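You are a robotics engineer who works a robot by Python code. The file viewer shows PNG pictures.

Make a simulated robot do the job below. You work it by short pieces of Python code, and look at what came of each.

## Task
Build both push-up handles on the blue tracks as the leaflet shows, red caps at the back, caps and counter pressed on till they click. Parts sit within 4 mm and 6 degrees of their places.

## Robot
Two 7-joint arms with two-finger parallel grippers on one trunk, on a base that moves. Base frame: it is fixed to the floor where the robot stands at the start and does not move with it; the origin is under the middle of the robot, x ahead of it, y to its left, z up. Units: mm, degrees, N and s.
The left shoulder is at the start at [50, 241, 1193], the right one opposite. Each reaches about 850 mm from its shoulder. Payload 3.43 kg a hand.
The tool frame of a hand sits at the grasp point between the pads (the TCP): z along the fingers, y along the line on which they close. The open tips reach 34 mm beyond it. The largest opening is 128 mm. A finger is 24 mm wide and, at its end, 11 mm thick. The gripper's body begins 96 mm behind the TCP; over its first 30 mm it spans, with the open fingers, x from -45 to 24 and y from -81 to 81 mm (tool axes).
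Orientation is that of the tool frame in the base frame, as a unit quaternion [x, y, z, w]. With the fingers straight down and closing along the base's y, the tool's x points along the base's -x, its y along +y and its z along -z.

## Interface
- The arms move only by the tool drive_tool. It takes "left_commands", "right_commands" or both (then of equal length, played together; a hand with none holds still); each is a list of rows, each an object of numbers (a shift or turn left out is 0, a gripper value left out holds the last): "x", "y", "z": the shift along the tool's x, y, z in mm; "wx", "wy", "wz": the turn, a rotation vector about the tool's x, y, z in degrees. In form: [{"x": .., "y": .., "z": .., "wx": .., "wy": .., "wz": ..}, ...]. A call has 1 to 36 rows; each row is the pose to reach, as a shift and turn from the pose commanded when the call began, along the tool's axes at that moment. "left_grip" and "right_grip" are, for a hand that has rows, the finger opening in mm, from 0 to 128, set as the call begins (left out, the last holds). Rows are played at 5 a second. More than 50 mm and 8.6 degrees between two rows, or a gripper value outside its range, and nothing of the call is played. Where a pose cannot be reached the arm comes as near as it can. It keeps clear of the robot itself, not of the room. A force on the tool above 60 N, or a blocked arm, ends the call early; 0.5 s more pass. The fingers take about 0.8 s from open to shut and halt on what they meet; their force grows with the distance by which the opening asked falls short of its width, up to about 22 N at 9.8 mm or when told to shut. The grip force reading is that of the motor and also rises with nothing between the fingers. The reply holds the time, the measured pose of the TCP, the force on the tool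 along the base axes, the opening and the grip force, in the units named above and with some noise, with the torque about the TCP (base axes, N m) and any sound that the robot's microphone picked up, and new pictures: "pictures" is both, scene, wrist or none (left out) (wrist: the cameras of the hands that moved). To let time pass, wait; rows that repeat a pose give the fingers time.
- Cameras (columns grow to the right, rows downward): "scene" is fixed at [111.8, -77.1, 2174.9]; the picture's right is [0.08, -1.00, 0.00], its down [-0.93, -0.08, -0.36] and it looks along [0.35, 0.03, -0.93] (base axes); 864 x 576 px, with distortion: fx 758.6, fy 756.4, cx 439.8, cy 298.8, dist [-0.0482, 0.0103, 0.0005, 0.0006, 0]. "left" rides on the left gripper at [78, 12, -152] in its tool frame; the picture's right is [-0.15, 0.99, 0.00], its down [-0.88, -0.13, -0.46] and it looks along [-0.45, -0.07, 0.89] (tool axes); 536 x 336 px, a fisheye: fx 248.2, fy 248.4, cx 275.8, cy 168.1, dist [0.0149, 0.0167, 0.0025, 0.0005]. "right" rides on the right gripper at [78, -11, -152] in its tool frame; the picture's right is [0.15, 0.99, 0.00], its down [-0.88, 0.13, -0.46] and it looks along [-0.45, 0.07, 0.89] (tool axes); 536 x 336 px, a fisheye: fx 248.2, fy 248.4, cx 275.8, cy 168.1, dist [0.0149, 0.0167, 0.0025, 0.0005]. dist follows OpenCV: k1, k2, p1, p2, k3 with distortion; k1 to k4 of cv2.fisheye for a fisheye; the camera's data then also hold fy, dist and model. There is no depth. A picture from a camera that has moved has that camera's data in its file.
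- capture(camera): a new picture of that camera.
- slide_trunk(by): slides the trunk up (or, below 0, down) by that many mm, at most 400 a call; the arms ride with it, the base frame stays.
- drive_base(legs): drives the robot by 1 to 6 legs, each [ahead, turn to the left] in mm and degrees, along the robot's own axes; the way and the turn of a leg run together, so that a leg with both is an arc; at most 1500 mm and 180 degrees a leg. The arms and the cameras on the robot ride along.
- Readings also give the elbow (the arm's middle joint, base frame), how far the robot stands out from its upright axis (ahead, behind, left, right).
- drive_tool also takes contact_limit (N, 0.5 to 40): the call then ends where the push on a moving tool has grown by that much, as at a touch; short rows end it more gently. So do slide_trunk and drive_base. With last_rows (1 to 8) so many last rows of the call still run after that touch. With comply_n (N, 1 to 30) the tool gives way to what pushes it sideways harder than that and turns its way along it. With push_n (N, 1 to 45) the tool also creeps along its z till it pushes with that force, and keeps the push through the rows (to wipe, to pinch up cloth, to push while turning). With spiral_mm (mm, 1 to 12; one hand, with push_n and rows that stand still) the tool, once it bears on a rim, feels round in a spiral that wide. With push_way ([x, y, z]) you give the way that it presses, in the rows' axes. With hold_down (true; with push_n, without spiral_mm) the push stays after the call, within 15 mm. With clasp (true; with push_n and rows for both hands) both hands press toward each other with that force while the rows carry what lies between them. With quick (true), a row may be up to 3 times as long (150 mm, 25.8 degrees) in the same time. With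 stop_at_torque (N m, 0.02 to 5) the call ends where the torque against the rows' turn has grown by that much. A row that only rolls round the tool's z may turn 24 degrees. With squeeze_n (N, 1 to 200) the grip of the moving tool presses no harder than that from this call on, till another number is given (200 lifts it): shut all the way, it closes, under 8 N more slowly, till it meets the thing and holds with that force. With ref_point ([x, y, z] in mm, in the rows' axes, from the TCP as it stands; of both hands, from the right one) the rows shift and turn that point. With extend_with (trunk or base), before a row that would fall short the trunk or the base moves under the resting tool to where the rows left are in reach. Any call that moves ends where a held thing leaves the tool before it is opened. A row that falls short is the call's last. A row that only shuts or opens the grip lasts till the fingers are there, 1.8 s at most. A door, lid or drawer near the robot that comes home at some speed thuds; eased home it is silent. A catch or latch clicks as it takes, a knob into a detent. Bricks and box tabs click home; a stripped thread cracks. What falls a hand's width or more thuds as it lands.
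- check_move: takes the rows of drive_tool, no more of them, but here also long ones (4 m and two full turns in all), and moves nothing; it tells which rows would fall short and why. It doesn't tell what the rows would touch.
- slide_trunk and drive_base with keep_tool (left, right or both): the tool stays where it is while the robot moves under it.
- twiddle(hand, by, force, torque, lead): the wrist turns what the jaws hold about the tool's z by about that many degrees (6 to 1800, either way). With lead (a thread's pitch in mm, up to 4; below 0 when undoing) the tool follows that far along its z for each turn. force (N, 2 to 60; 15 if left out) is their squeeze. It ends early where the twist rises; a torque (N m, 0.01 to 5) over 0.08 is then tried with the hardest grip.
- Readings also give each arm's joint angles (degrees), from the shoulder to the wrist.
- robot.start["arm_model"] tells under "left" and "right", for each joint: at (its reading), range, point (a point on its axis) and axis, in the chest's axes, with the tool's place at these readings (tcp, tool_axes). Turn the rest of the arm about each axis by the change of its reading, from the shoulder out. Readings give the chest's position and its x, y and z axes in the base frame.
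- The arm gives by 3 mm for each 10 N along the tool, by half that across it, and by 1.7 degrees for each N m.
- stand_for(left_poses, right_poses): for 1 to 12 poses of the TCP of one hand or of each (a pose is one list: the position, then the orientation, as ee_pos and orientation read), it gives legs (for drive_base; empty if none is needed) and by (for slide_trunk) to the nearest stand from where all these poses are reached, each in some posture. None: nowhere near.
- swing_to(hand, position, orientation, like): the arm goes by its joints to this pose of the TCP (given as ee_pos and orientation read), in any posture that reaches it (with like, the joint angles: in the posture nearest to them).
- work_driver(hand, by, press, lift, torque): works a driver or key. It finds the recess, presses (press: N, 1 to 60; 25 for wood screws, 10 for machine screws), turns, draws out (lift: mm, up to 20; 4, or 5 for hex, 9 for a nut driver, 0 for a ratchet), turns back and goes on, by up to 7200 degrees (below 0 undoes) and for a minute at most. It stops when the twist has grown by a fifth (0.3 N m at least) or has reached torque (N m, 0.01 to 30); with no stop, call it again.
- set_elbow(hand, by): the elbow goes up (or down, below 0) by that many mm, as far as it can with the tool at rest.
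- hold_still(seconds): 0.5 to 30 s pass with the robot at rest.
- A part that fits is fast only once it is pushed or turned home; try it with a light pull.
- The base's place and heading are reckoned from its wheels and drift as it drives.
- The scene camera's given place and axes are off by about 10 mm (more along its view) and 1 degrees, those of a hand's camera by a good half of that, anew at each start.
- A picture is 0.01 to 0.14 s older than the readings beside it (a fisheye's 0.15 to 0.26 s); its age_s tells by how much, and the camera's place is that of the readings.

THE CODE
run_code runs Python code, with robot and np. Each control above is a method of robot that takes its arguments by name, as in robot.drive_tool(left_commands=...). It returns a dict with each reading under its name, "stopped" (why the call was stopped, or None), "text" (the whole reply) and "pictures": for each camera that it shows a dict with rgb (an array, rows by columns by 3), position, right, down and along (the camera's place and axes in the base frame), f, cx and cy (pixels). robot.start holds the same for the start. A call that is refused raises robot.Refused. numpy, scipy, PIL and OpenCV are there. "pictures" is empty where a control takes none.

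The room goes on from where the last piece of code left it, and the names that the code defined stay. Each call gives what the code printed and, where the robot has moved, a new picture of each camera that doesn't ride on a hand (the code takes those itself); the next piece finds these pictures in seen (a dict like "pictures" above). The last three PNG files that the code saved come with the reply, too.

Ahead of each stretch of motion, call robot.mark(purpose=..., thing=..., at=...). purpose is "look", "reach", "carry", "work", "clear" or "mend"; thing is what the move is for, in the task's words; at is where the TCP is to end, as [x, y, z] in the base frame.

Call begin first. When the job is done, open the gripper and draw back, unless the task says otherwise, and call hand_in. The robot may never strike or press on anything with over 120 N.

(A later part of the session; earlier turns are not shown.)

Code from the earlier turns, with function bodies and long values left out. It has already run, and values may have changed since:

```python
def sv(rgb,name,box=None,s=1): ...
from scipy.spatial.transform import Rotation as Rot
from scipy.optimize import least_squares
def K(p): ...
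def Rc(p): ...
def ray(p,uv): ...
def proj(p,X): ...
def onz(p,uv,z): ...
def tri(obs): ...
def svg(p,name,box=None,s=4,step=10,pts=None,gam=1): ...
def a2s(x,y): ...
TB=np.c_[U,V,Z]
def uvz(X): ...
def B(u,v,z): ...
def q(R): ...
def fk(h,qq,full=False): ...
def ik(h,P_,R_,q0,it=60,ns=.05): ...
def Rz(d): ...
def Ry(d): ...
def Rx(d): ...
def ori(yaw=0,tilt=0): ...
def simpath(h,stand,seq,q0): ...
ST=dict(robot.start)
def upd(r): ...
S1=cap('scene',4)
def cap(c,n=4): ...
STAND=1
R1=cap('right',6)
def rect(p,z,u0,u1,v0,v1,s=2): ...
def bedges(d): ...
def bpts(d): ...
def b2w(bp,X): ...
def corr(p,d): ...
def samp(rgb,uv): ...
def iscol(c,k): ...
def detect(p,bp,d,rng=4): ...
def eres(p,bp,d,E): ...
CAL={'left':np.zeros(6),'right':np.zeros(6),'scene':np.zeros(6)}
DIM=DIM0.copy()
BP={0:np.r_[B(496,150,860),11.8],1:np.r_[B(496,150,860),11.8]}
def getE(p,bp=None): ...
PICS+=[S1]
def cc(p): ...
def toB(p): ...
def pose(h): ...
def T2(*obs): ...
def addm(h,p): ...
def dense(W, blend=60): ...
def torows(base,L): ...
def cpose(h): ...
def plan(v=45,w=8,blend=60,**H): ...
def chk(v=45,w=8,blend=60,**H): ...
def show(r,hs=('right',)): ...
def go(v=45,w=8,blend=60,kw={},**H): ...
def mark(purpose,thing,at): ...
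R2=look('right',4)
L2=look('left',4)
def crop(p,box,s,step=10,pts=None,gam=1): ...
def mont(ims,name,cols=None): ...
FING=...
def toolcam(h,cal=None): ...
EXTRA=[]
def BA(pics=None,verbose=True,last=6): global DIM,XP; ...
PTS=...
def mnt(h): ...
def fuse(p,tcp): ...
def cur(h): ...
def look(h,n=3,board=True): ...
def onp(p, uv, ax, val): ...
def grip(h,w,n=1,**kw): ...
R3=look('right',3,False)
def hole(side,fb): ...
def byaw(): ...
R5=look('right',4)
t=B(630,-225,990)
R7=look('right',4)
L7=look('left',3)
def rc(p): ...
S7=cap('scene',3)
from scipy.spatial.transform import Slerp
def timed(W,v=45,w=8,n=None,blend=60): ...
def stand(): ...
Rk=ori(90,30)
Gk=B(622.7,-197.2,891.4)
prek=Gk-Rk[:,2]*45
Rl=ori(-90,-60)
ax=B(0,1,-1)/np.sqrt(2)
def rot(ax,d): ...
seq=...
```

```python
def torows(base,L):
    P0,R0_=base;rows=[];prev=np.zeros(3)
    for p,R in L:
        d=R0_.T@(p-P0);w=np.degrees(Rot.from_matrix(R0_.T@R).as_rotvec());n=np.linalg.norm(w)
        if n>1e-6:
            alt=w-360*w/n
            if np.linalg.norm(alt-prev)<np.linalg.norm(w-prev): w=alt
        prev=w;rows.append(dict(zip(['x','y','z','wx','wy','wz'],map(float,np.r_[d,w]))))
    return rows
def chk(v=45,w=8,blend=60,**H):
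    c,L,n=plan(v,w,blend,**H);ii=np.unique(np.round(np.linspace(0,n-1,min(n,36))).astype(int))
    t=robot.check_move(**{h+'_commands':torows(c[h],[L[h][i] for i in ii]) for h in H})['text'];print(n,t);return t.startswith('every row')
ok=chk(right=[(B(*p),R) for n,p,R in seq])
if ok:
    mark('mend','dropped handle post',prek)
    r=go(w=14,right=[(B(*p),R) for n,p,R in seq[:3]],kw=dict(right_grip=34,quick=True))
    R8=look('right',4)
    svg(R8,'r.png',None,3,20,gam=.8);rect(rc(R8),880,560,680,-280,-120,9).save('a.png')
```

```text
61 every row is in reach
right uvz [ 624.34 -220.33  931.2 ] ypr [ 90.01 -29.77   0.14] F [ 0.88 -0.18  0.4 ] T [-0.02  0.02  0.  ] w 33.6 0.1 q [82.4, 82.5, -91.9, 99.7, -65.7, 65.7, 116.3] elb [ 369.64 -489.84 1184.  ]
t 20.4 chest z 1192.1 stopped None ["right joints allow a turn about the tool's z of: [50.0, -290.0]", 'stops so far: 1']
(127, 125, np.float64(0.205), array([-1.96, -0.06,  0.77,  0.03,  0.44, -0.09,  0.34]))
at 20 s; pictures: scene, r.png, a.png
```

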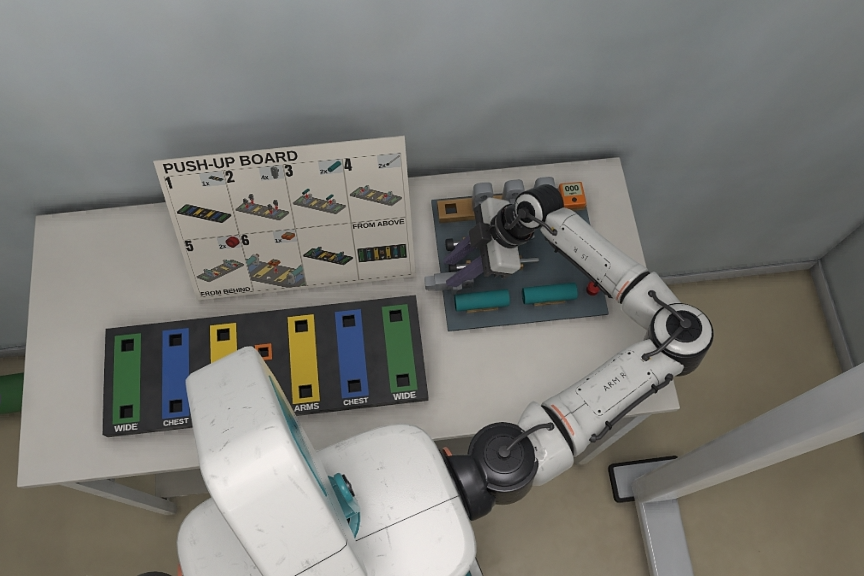

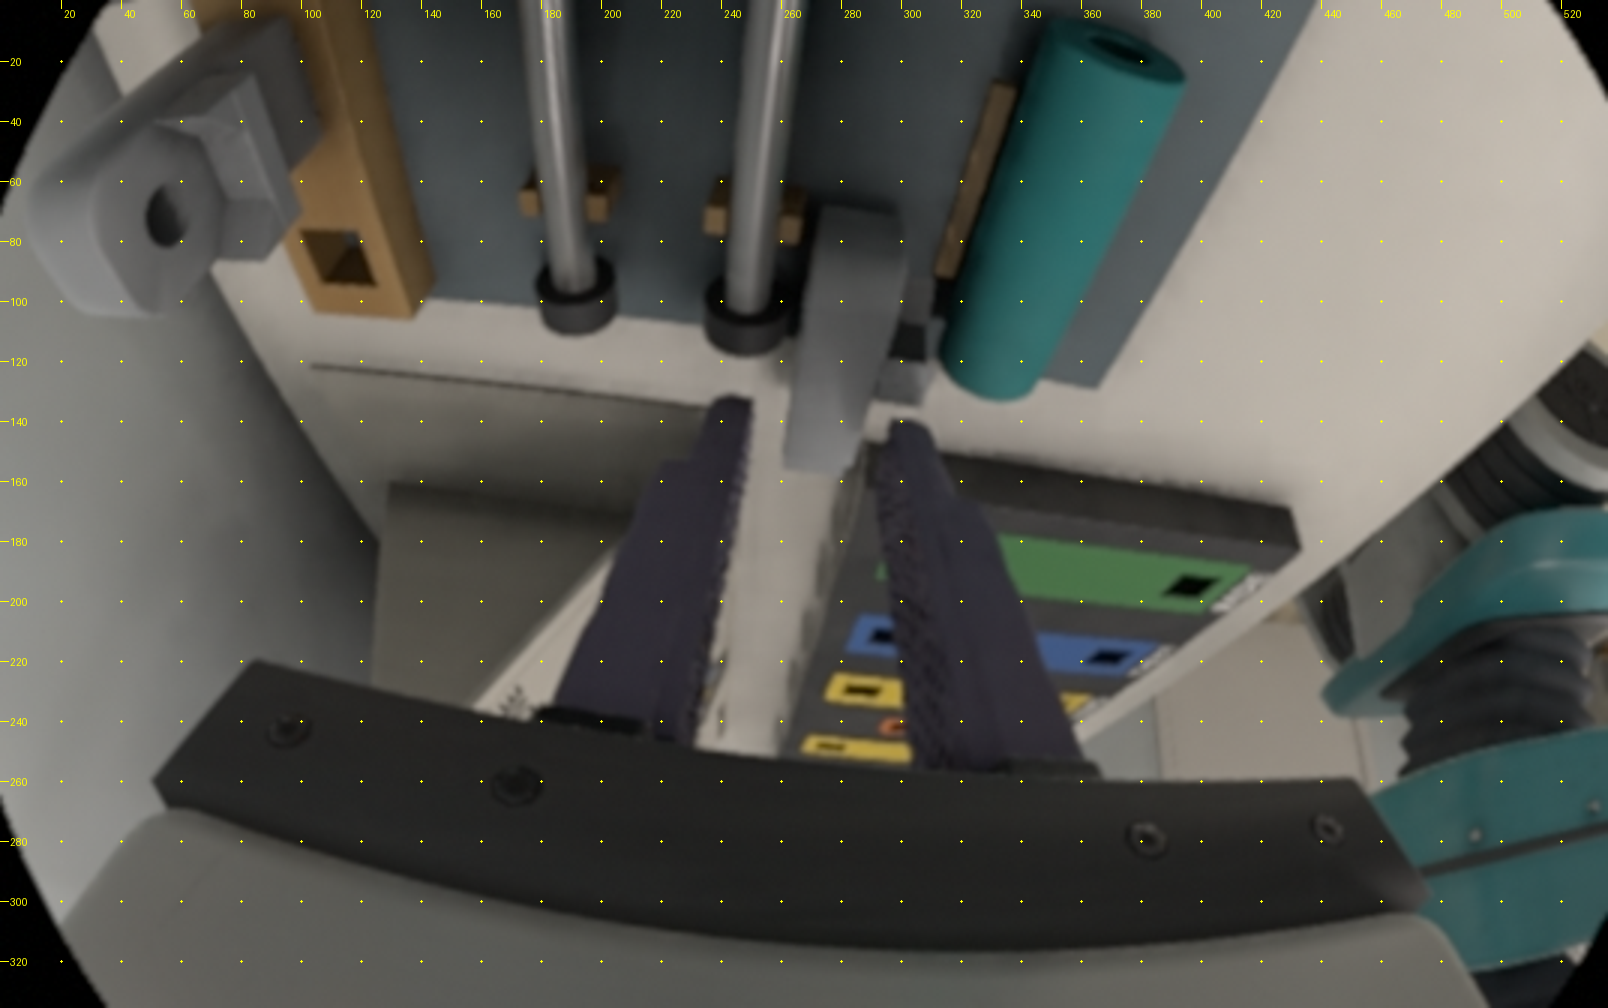

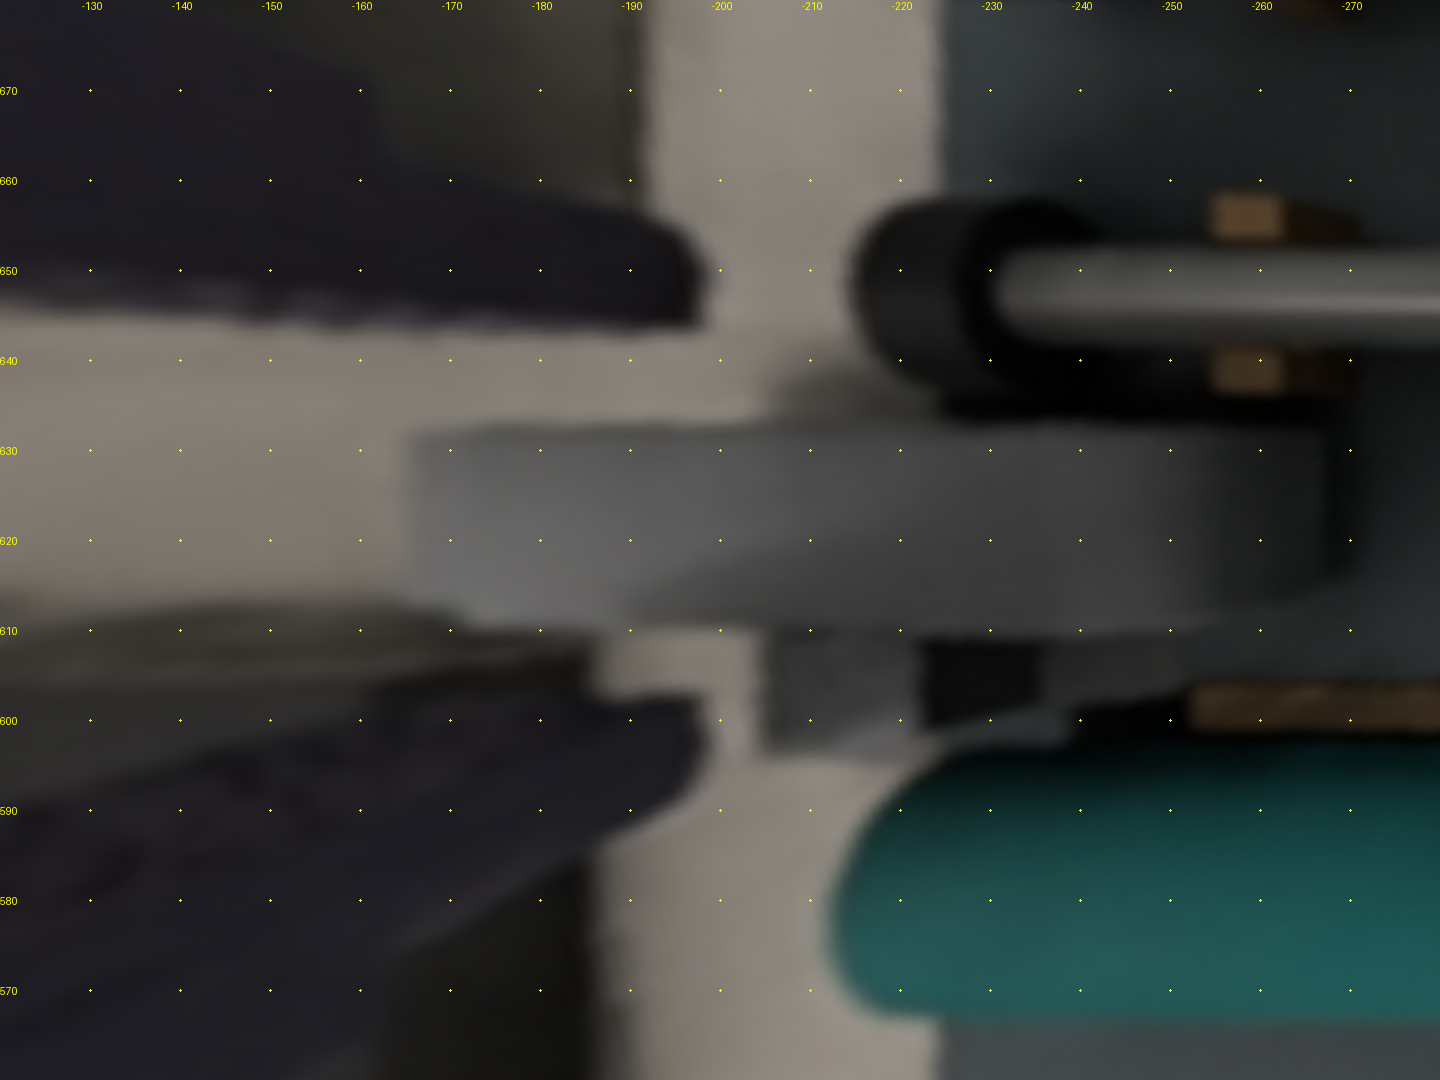

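```python
import inspect
def BA(pics=None,verbose=True,last=6):
    global DIM,XP
    pics=PICS if pics is None else pics
    names=[k for k in PTS if len(PTS[k])>1];used={id(p) for k in names for p,_ in PTS[k]}
    pics=[p for p in pics if len(p['E']) or id(p) in used]
    cams=['left','right','scene'];st=sorted({p['stand'] for p in pics})
    X0=[tri([(toB(p),uv) for p,uv in PTS[k]])[0] for k in names]
    x0=np.r_[np.concatenate([CAL[c] for c in cams]),DIM,BP[st[-1]][2],np.concatenate([BP[s][[0,1,3]] for s in st]),np.concatenate([p.get('e',np.zeros(7)) for p in pics]),np.ravel(X0),np.zeros(4)]
    o1=29;o2=o1+3*len(st);o3=o2+7*len(pics);tc0={h:toolcam(h,np.zeros(6)) for h in cams[:2]}
    def un(x):
        return {c:x[6*i:6*i+6] for i,c in enumerate(cams)},x[18:28],{s:np.r_[x[o1+3*i:o1+3*i+2],x[28],x[o1+3*i+2]] for i,s in enumerate(st)}
    cache={}
    pobs=[[(j,uv) for j,k in enumerate(names) for pp,uv in PTS[k] if pp is p] for p in pics]
    def f(x):
        cal,d,bp=un(x);g=x[-4:];r=[cal['left']/[4,4,4,.4,.4,.4],cal['right']/[4,4,4,.4,.4,.4],cal['scene']/[8,8,15,.7,.7,.7],g/[.7,2,.5,.7]]
        XX=x[o3:-4].reshape(-1,3)
        for i,p in enumerate(pics):
            e=x[o2+7*i:o2+7*i+7];js=[j for j,_ in pobs[i]]
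            key=(i,e.tobytes(),cal[p['cam']].tobytes(),d.tobytes(),bp[p['stand']].tobytes(),XX[js].tobytes())
            if key not in cache:
                sg=p.get('sig',1);c=corr(corr(p,cal[p['cam']]),e);rr=[e/[.4*sg,.4*sg,.4*sg,.07*sg,.07*sg,.07*sg,.5]]
                if len(p['E']): rr.append((eres(c,bp[p['stand']],d,p['E'])+e[6])/.5)
                if js: rr.append((proj(c,b2w(bp[p['stand']],XX[js]))-[uv for _,uv in pobs[i]]).ravel()/.5)
                cache[key]=np.concatenate(rr)
            r.append(cache[key])
        key=np.r_[x[:12],g].tobytes()
        if key not in cache:
            tc={h:corr(tc0[h],cal[h]) for h in tc0}
            cache[key]=np.concatenate([(proj(tc[h],[g[0]+sx*(11.5+g[1]),sy*(w/2+g[2]),34+g[3]])[0]-uv)/s for h,w,sy,sx,uv,s in FING])
        r.append(cache[key])
        for e_ in EXTRA: r.append(np.atleast_1d(e_(cal,d,bp)))
        return np.concatenate(r)
    s=least_squares(f,x0,method='trf',x_scale='jac',max_nfev=6);cal,DIM,bp=un(s.x);CAL.update(cal);BP.update(bp)
    sd=np.sqrt(np.diag(np.linalg.pinv(s.jac.T@s.jac)))
    for i,p in enumerate(pics): p['e']=s.x[o2+7*i:o2+7*i+7]
    XP={k:s.x[o3+3*j:o3+3*j+3] for j,k in enumerate(names)}
    if verbose:
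        print('cost',round(s.cost,1),'fing',s.x[-4:])
        for i,c in enumerate(cams[:2]): print(c,cal[c],sd[6*i:6*i+6])
        print('dim',DIM);print('bp',np.r_[uvz(bp[st[-1]][:3]),bp[st[-1]][3]],sd[28],sd[o2-3:o2])
        for p in pics[-last:]: print(p['cam'],len(p['E']),p['e'])
        if verbose>1:
          for j,k in enumerate(names): print(k,uvz(b2w(BP[STAND],XP[k])),sd[o3+3*j:o3+3*j+3],[float(np.round(np.linalg.norm(proj(toB(p),XP[k])[0]-uv),1)) for p,uv in PTS[k]])
for p in [R2,L2,R7]: p['sig']=5
R3['sig']=2;R5['sig']=2
PTS['cr3']+=[(R8,(199,68.8))];PTS['cr4']+=[(R8,(176.2,67))];PTS['trayFL']+=[(R8,(365.2,129))];PTS['h2']+=[(R8,(55.3,71.5))]
PTS['cr5']=[(R8,(238,72.7)),(R7,(248,129.3)),(R5,(167,107.7)),(S1,a2s(338,712))]
PTS['sadl']=[(R8,(306.5,134.7)),(R7,(291,86.5))]
BA(verbose=2,last=12)
```

```text
cost 191.8 fing [ 0.62  0.18  0.93 -0.32]
left [-2.04  7.11  1.97  0.35  0.68  0.02] [0.26 0.67 0.77 0.06 0.05 0.05]
right [ 1.59 -1.05  5.14 -0.19  0.53 -0.24] [0.28 0.65 0.76 0.06 0.06 0.06]
dim [ 72.08 160.16 248.3   23.85  83.01  62.52  11.39  20.     9.07  14.99]
bp [498.89 152.34 864.96  12.15] 0.8219760902683619 [0.43 0.3  0.05]
right 281 [ 0.04  0.1   0.06  0.01 -0.01  0.05  0.38]
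left 362 [ 0.14  0.37 -0.48 -0.01 -0.02  0.    0.32]
right 298 [-0.31  0.09 -0.19 -0.   -0.03  0.02  0.37]
scene 294 [-0.01  0.   -0.02  0.    0.01 -0.01  0.11]
right 0 [-2.73 -0.41 -1.46  0.25  0.4  -0.37 -0.  ]
left 371 [-2.61  1.11  0.38  0.05  0.46 -0.34  0.33]
right 0 [-0.14 -0.9  -0.26  0.09 -0.15  0.16  0.  ]
right 173 [ 0.7  -0.38  0.08  0.03 -0.12 -0.01  0.44]
left 370 [ 0.32 -0.17  0.23  0.03  0.08 -0.02  0.33]
right 158 [ 3.42 -0.02 -0.5  -0.26  0.05  0.16  0.42]
left 371 [-0.28  0.05  0.01 -0.01 -0.    0.07  0.33]
right 125 [-0.08 -0.05  0.13 -0.02  0.09 -0.09  0.36]
btn [ 759.78 -468.01  885.71] [1.02 1.28 1.29] [0.2, 0.2, 0.3, 0.3, 0.1, 0.1]
cr1 [ 689.68 -345.66  863.47] [0.78 1.08 2.04] [0.1, 0.4, 0.3, 0.3]
cr2 [ 709.11 -346.25  862.05] [0.99 1.18 2.26] [0.6, 0.3, 0.1, 0.2]
cr3 [ 689.3  -245.6   863.39] [0.42 0.42 0.71] [0.2, 0.2, 0.1, 0.0, 0.0, 0.2]
cr4 [ 708.33 -245.55  863.38] [0.47 0.42 0.73] [0.2, 0.2, 0.2, 0.1, 0.4, 0.2]
trayBL [ 808.51 -190.93  846.  ] [1.39 0.48 1.64] [0.4, 0.3, 0.3, 0.5, 0.3, 0.3]
trayFL [ 529.45 -190.41  845.96] [0.31 0.4  0.58] [0.4, 0.5, 0.4, 0.1, 0.2, 0.4]
tabBR [ 874.5  -596.49  837.45] [1.74 1.86 1.85] [0.8, 0.3, 0.8, 0.3, 0.4]
h1 [ 762.97 -225.37  923.77] [1.05 0.45 1.25] [0.2, 0.3, 0.2, 0.0]
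h2 [ 763.28 -285.38  923.57] [0.6  0.45 0.58] [0.2, 0.4, 0.0, 0.1, 0.1]
h3 [ 762.94 -345.32  923.92] [1.34 1.12 1.62] [0.3, 0.3, 0.4, 0.1]
trayFR [ 529.23 -499.29  847.03] [0.62 1.46 1.9 ] [0.2, 0.3, 0.5]
cr5 [ 658.4  -245.55  863.49] [0.42 0.48 0.7 ] [0.2, 0.3, 0.1, 0.3]
sadl [ 596.34 -206.62  881.84] [0.39 0.61 0.78] [0.0, 0.0]
at 20 s; pictures: none, as the robot has not moved
```

```python
print(onp(R8,[(261,153),(285,153),(268,100),(298.5,100)],2,882))
Gk=B(621.6,-196.7,893.4)
mark('mend','dropped handle post',Gk)
r=go(v=14,right=[(Gk,Rk)],kw=dict(contact_limit=8))
if not r['stopped']:
    grip('right',0)
R9=look('right',4)
svg(R9,'r.png',None,3,20,gam=.8);svg(R9,'a.png',(220,60,340,200),8,10,gam=.6)
```

```text
[[ 631.53 -172.15  882.  ]
 [ 609.64 -177.3   882.  ]
 [ 632.59 -238.25  882.  ]
 [ 610.9  -242.79  882.  ]]
right uvz [ 625.3  -212.77  920.3 ] ypr [ 89.99 -29.85   0.22] F [-0.61 -0.49  0.7 ] T [ 0.01  0.04 -0.04] w 33.6 0.0 q [81.1, 81.7, -92.2, 99.9, -66.2, 63.8, 116.5] elb [ 370.76 -485.48 1183.9 ]
t 21.8 chest z 1192.1 stopped stopped in row 3 (right hand): the force on the tool changed by as much as was asked; the commanded pose now lies on the row's line, as far along as the tool got ["right joints allow a turn about the tool's z of: [50.0, -290.0]", 'stops so far: 1', "stopped in row 3 (right hand): the force on the tool changed by as much as was asked; the commanded pose now lies on the row's line, as far along as the tool got"]
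(126, 124, np.float64(0.206), array([ 0.3 , -0.91, -0.15, -0.01,  0.21,  0.17,  0.33]))
at 22 s; pictures: scene, r.png, a.png
```

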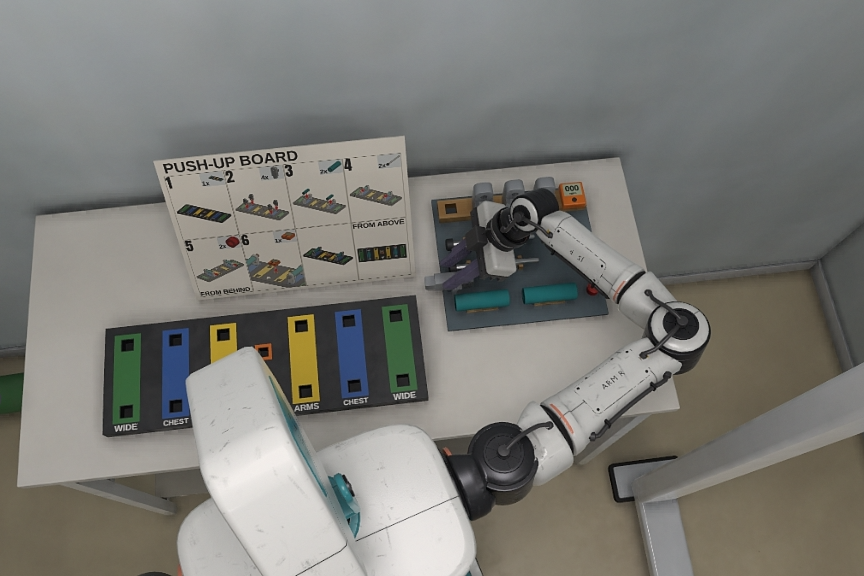

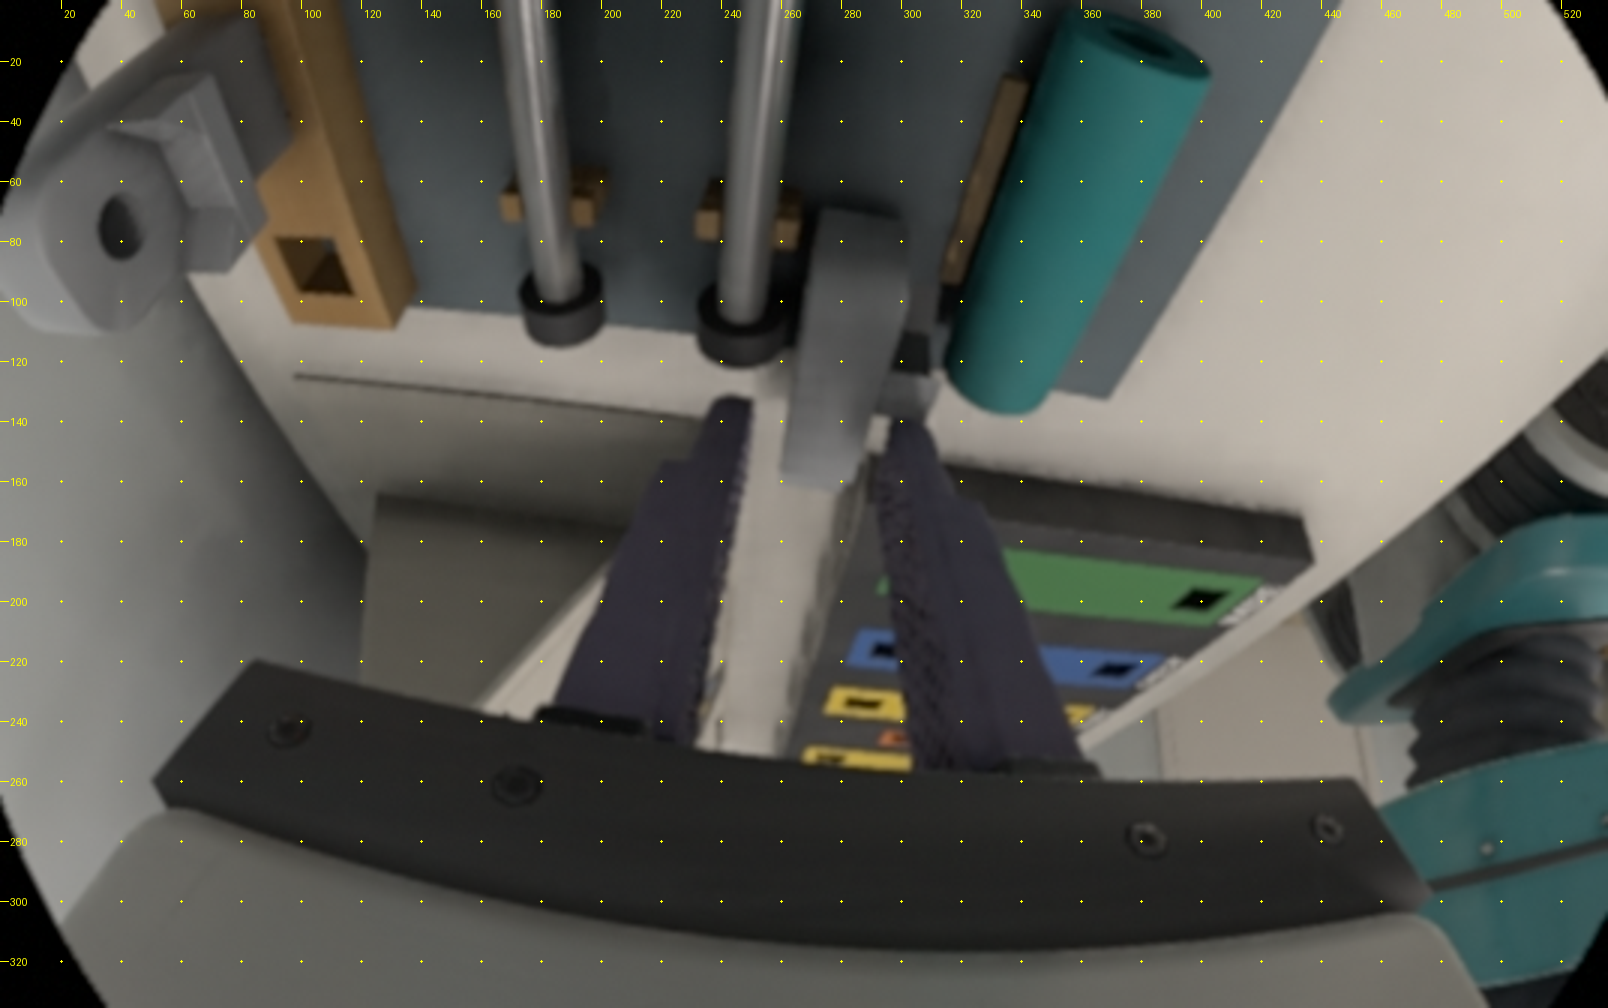

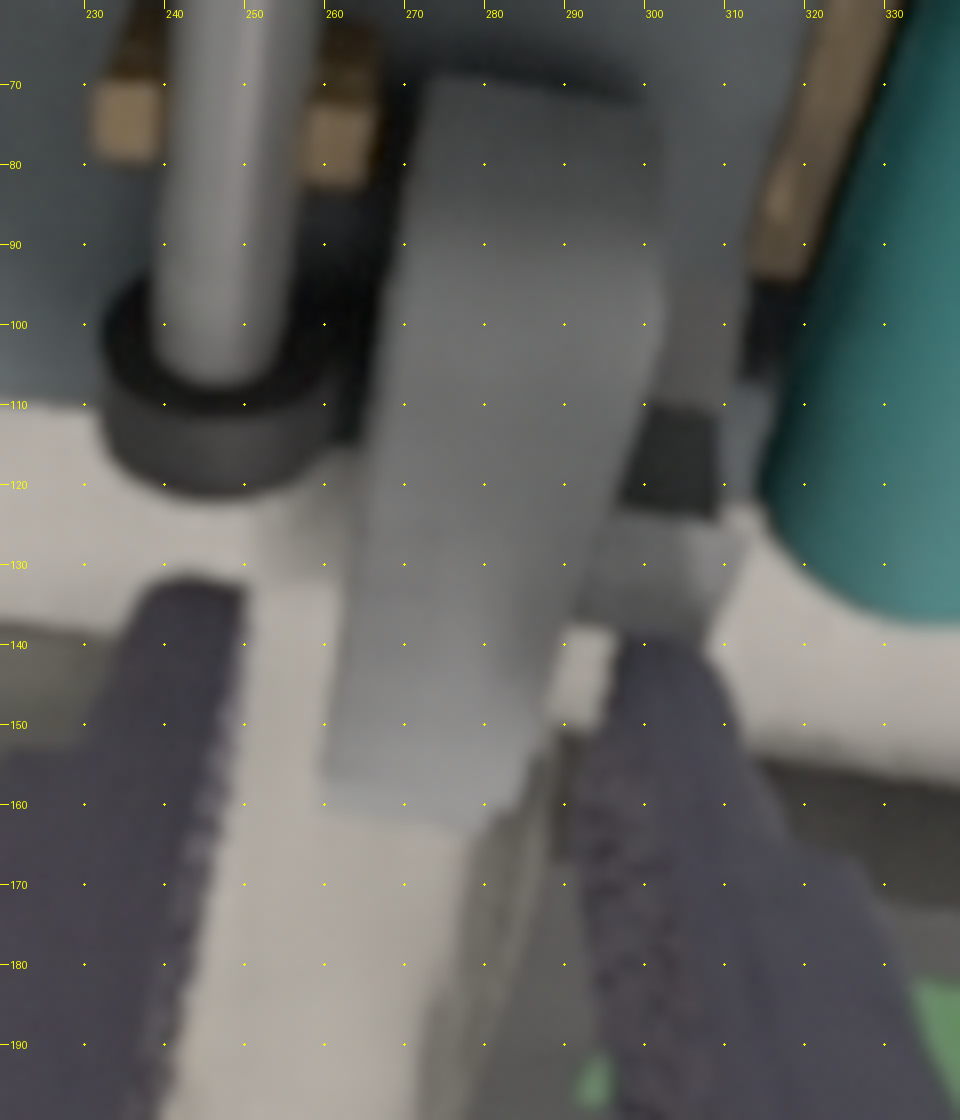

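```python
print(uvz(R9['tcp'][0]))
Gk=B(621.6,-194.0,893.4)
mark('mend','dropped handle post',Gk)
r=go(v=6,blend=2,right=[(B(622,-208.8,919.5),Rk),(Gk,Rk)],kw=dict(contact_limit=8))
if not r['stopped']:
    R9b=look('right',2)
    grip('right',0)
R10=look('right',4)
svg(R10,'r.png',None,3,20,gam=.8);svg(R10,'a.png',(220,60,340,200),8,10,gam=.6)
```

```text
[ 624.87 -213.24  919.84]
right uvz [ 621.44 -210.23  920.9 ] ypr [ 90.01 -29.77   0.14] F [ 0.49 -0.1  -0.1 ] T [-0.02 -0.03  0.01] w 33.6 0.0 q [80.8, 81.8, -92.0, 100.8, -66.6, 63.6, 117.4] elb [ 372.96 -484.2  1182.1 ]
t 23.1 chest z 1192.0 stopped stopped in row 4 (right hand): the force on the tool changed by as much as was asked; the commanded pose now lies on the row's line, as far along as the tool got ["right joints allow a turn about the tool's z of: [50.0, -290.0]", 'stops so far: 1', "stopped in row 4 (right hand): the force on the tool changed by as much as was asked; the commanded pose now lies on the row's line, as far along as the tool got"]
(126, 125, np.float64(0.202), array([-0.38, -1.14,  0.05,  0.02,  0.2 ,  0.25,  0.35]))
at 23 s; pictures: scene, r.png, a.png
```

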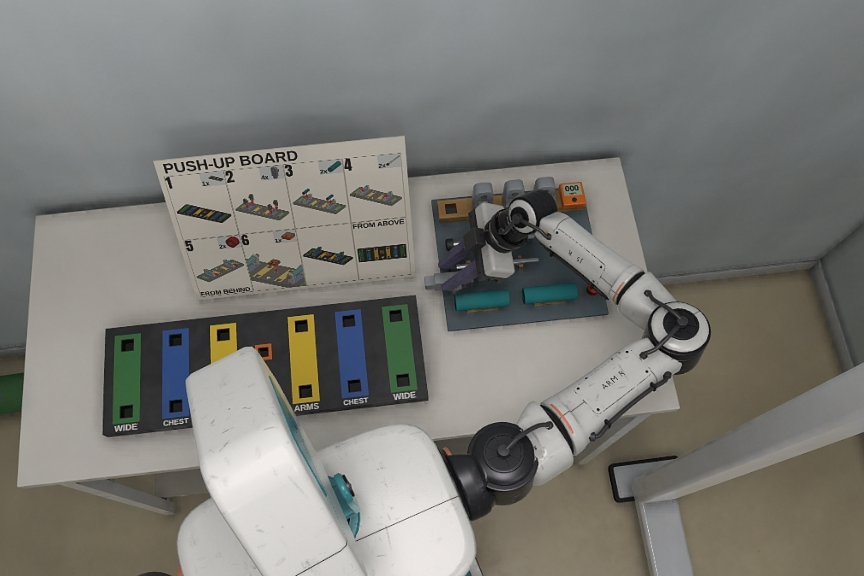

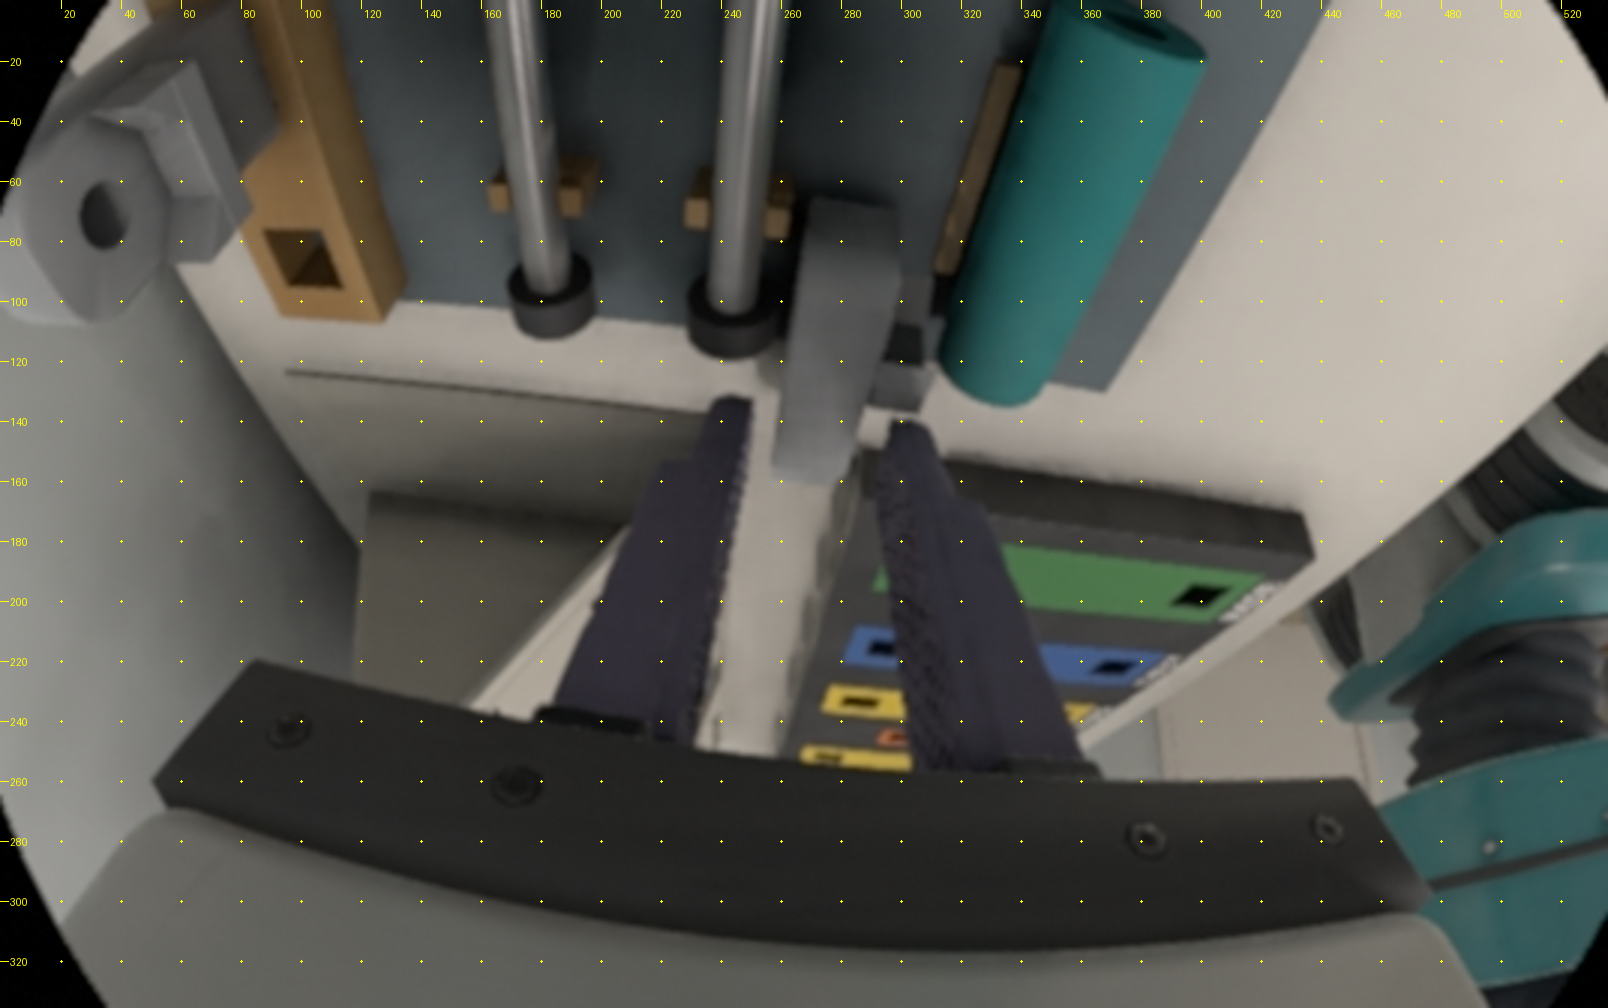

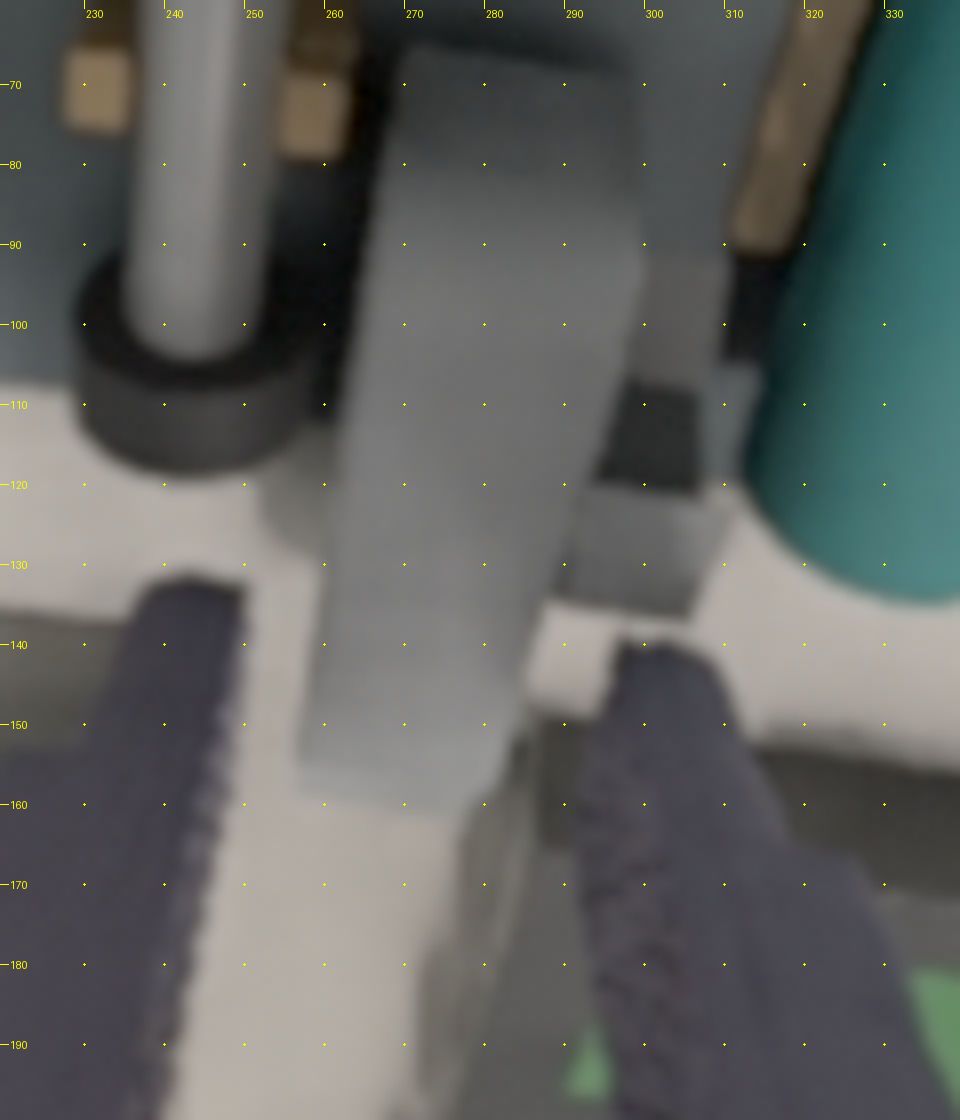

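```python
S10=cap('scene',4);S10['stand']=0;L10=cap('left',4)
P_,R_=R10['tcp']
fp=[P_+R_@[sx*12,sy*(16.8+t),34] for sx in(-1,1) for sy in (-1,1) for t in (0,11)]
svg(S10,'a.png',(410,170,580,320),8,10,gam=.8,pts=proj(cc(S10),fp));svg(L10,'l.png',(0,195,70,270),13,10,gam=.7,pts=proj(cc(L10),fp))
print(uvz(fp))
for n,a,b,c in [('sad low front',(306.5,134.7),(291,86.5),(305.7,137)),('wing',(310.5,122),(282.5,85),(311,124)),('wingtop',(307.5,120),(273,83.7),(306.7,121.3))]:
    print(n,T2((R8,a),(R7,b),(R10,c)))
```

```text
[[ 638.51 -182.79  896.47]
 [ 649.51 -182.78  896.44]
 [ 604.91 -182.84  896.57]
 [ 593.91 -182.85  896.6 ]
 [ 638.5  -203.61  884.52]
 [ 649.5  -203.59  884.49]
 [ 604.9  -203.65  884.62]
 [ 593.9  -203.67  884.65]]
sad low front (array([ 596.54, -206.51,  882.5 ]), [array([-0.2,  0.6]), array([0.1, 0.4]), array([ 0.7, -0.8])])
wing (array([ 595.87, -215.81,  877.1 ]), [array([-0.9,  1.3]), array([-0.5, -1.4]), array([-0.9, -0.7])])
wingtop (array([ 598.77, -223.83,  881.81]), [array([1.1, 0.2]), array([0.8, 2.5]), array([ 2.3, -1.4])])
at 23 s; pictures: a.png, l.png
```

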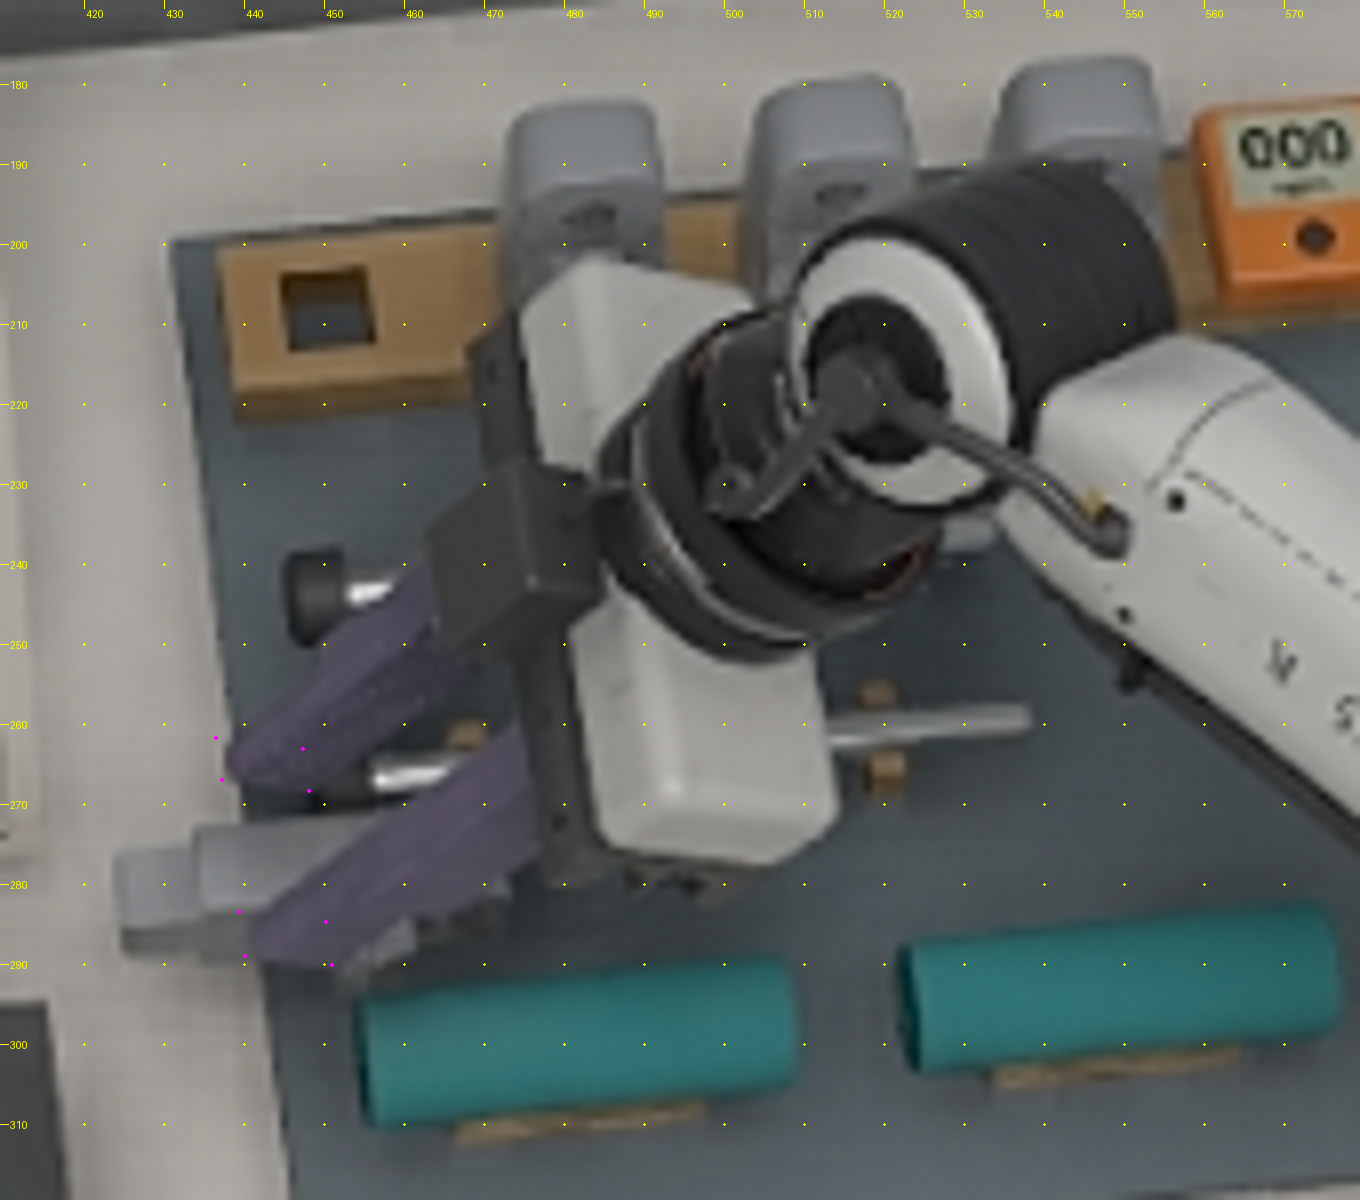

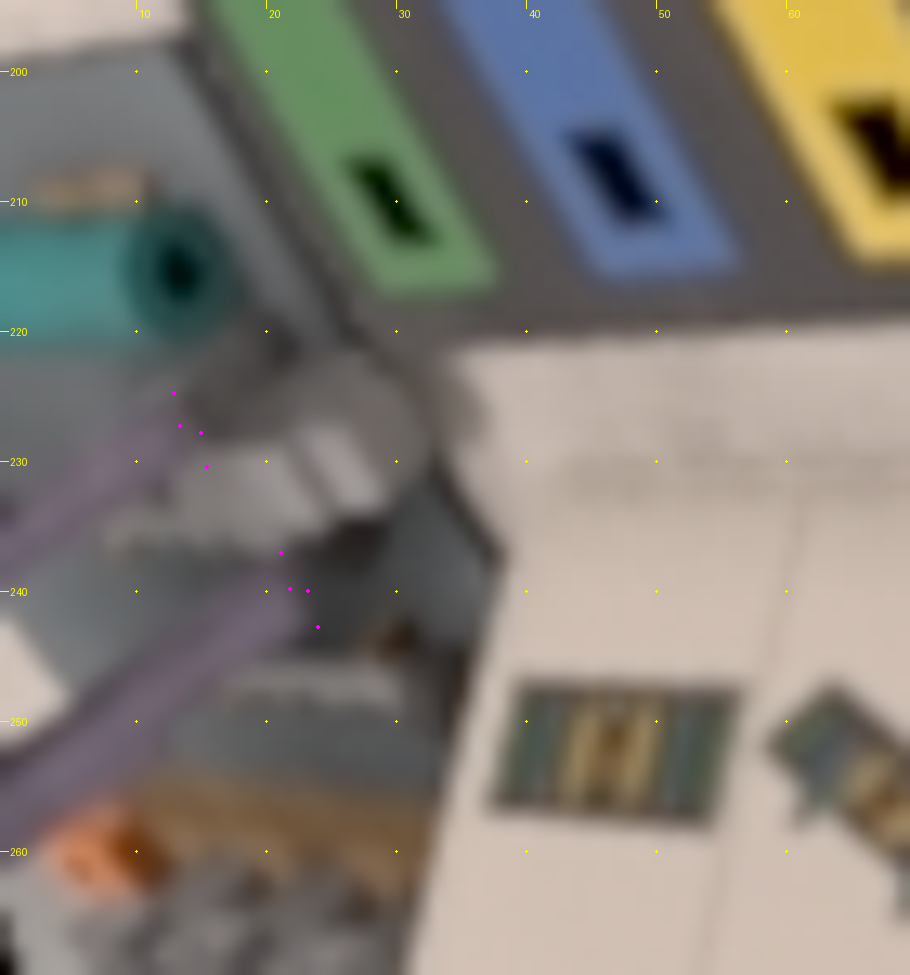

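```python
Rk=ori(90,24);Gk=B(621.4,-190.6,895)
mark('mend','dropped handle post',Gk)
r=go(v=6,w=2.5,blend=2,right=[(Gk-Rk[:,2]*30,Rk),(Gk,Rk)],kw=dict(contact_limit=8,right_grip=58))
if not r['stopped']:
    R11=look('right',2)
    grip('right',0,squeeze_n=7)
R12=look('right',4)
svg(R12,'r.png',None,3,20,gam=.8);svg(R12,'a.png',(220,40,340,200),7,10,gam=.6)
```

```text
right uvz [ 620.22 -192.09  895.8 ] ypr [ 90.01 -24.19  -0.12] F [ 0.41 -0.49  0.7 ] T [0.01 0.03 0.03] w 57.9 0.1 q [79.8, 77.5, -93.0, 103.1, -75.4, 62.2, 126.2] elb [ 391.19 -474.22 1173.6 ]
t 25.4 chest z 1192.1 stopped None ["right joints allow a turn about the tool's z of: [40.0, -300.0]", 'stops so far: 1']
(87, 84, np.float64(0.238), array([ 1.21, -1.37,  0.47, -0.24, -0.1 ,  0.12,  0.39]))
right uvz [ 620.4  -192.23  895.8 ] ypr [ 90.01 -24.19  -0.12] F [0.43 0.11 0.7 ] T [ 0.03 -0.01 -0.02] w 22.0 5.9 q [79.8, 77.5, -92.9, 103.1, -75.4, 62.2, 126.1] elb [ 391.19 -474.22 1173.6 ]
t 28.4 chest z 1192.1 stopped None ["right joints allow a turn about the tool's z of: [40.0, -300.0]", 'stops so far: 1']
(74, 71, np.float64(0.204), array([ 1.07, -0.63,  0.26, -0.03, -0.13, -0.  ,  0.35]))
at 28 s; pictures: scene, r.png, a.png
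```

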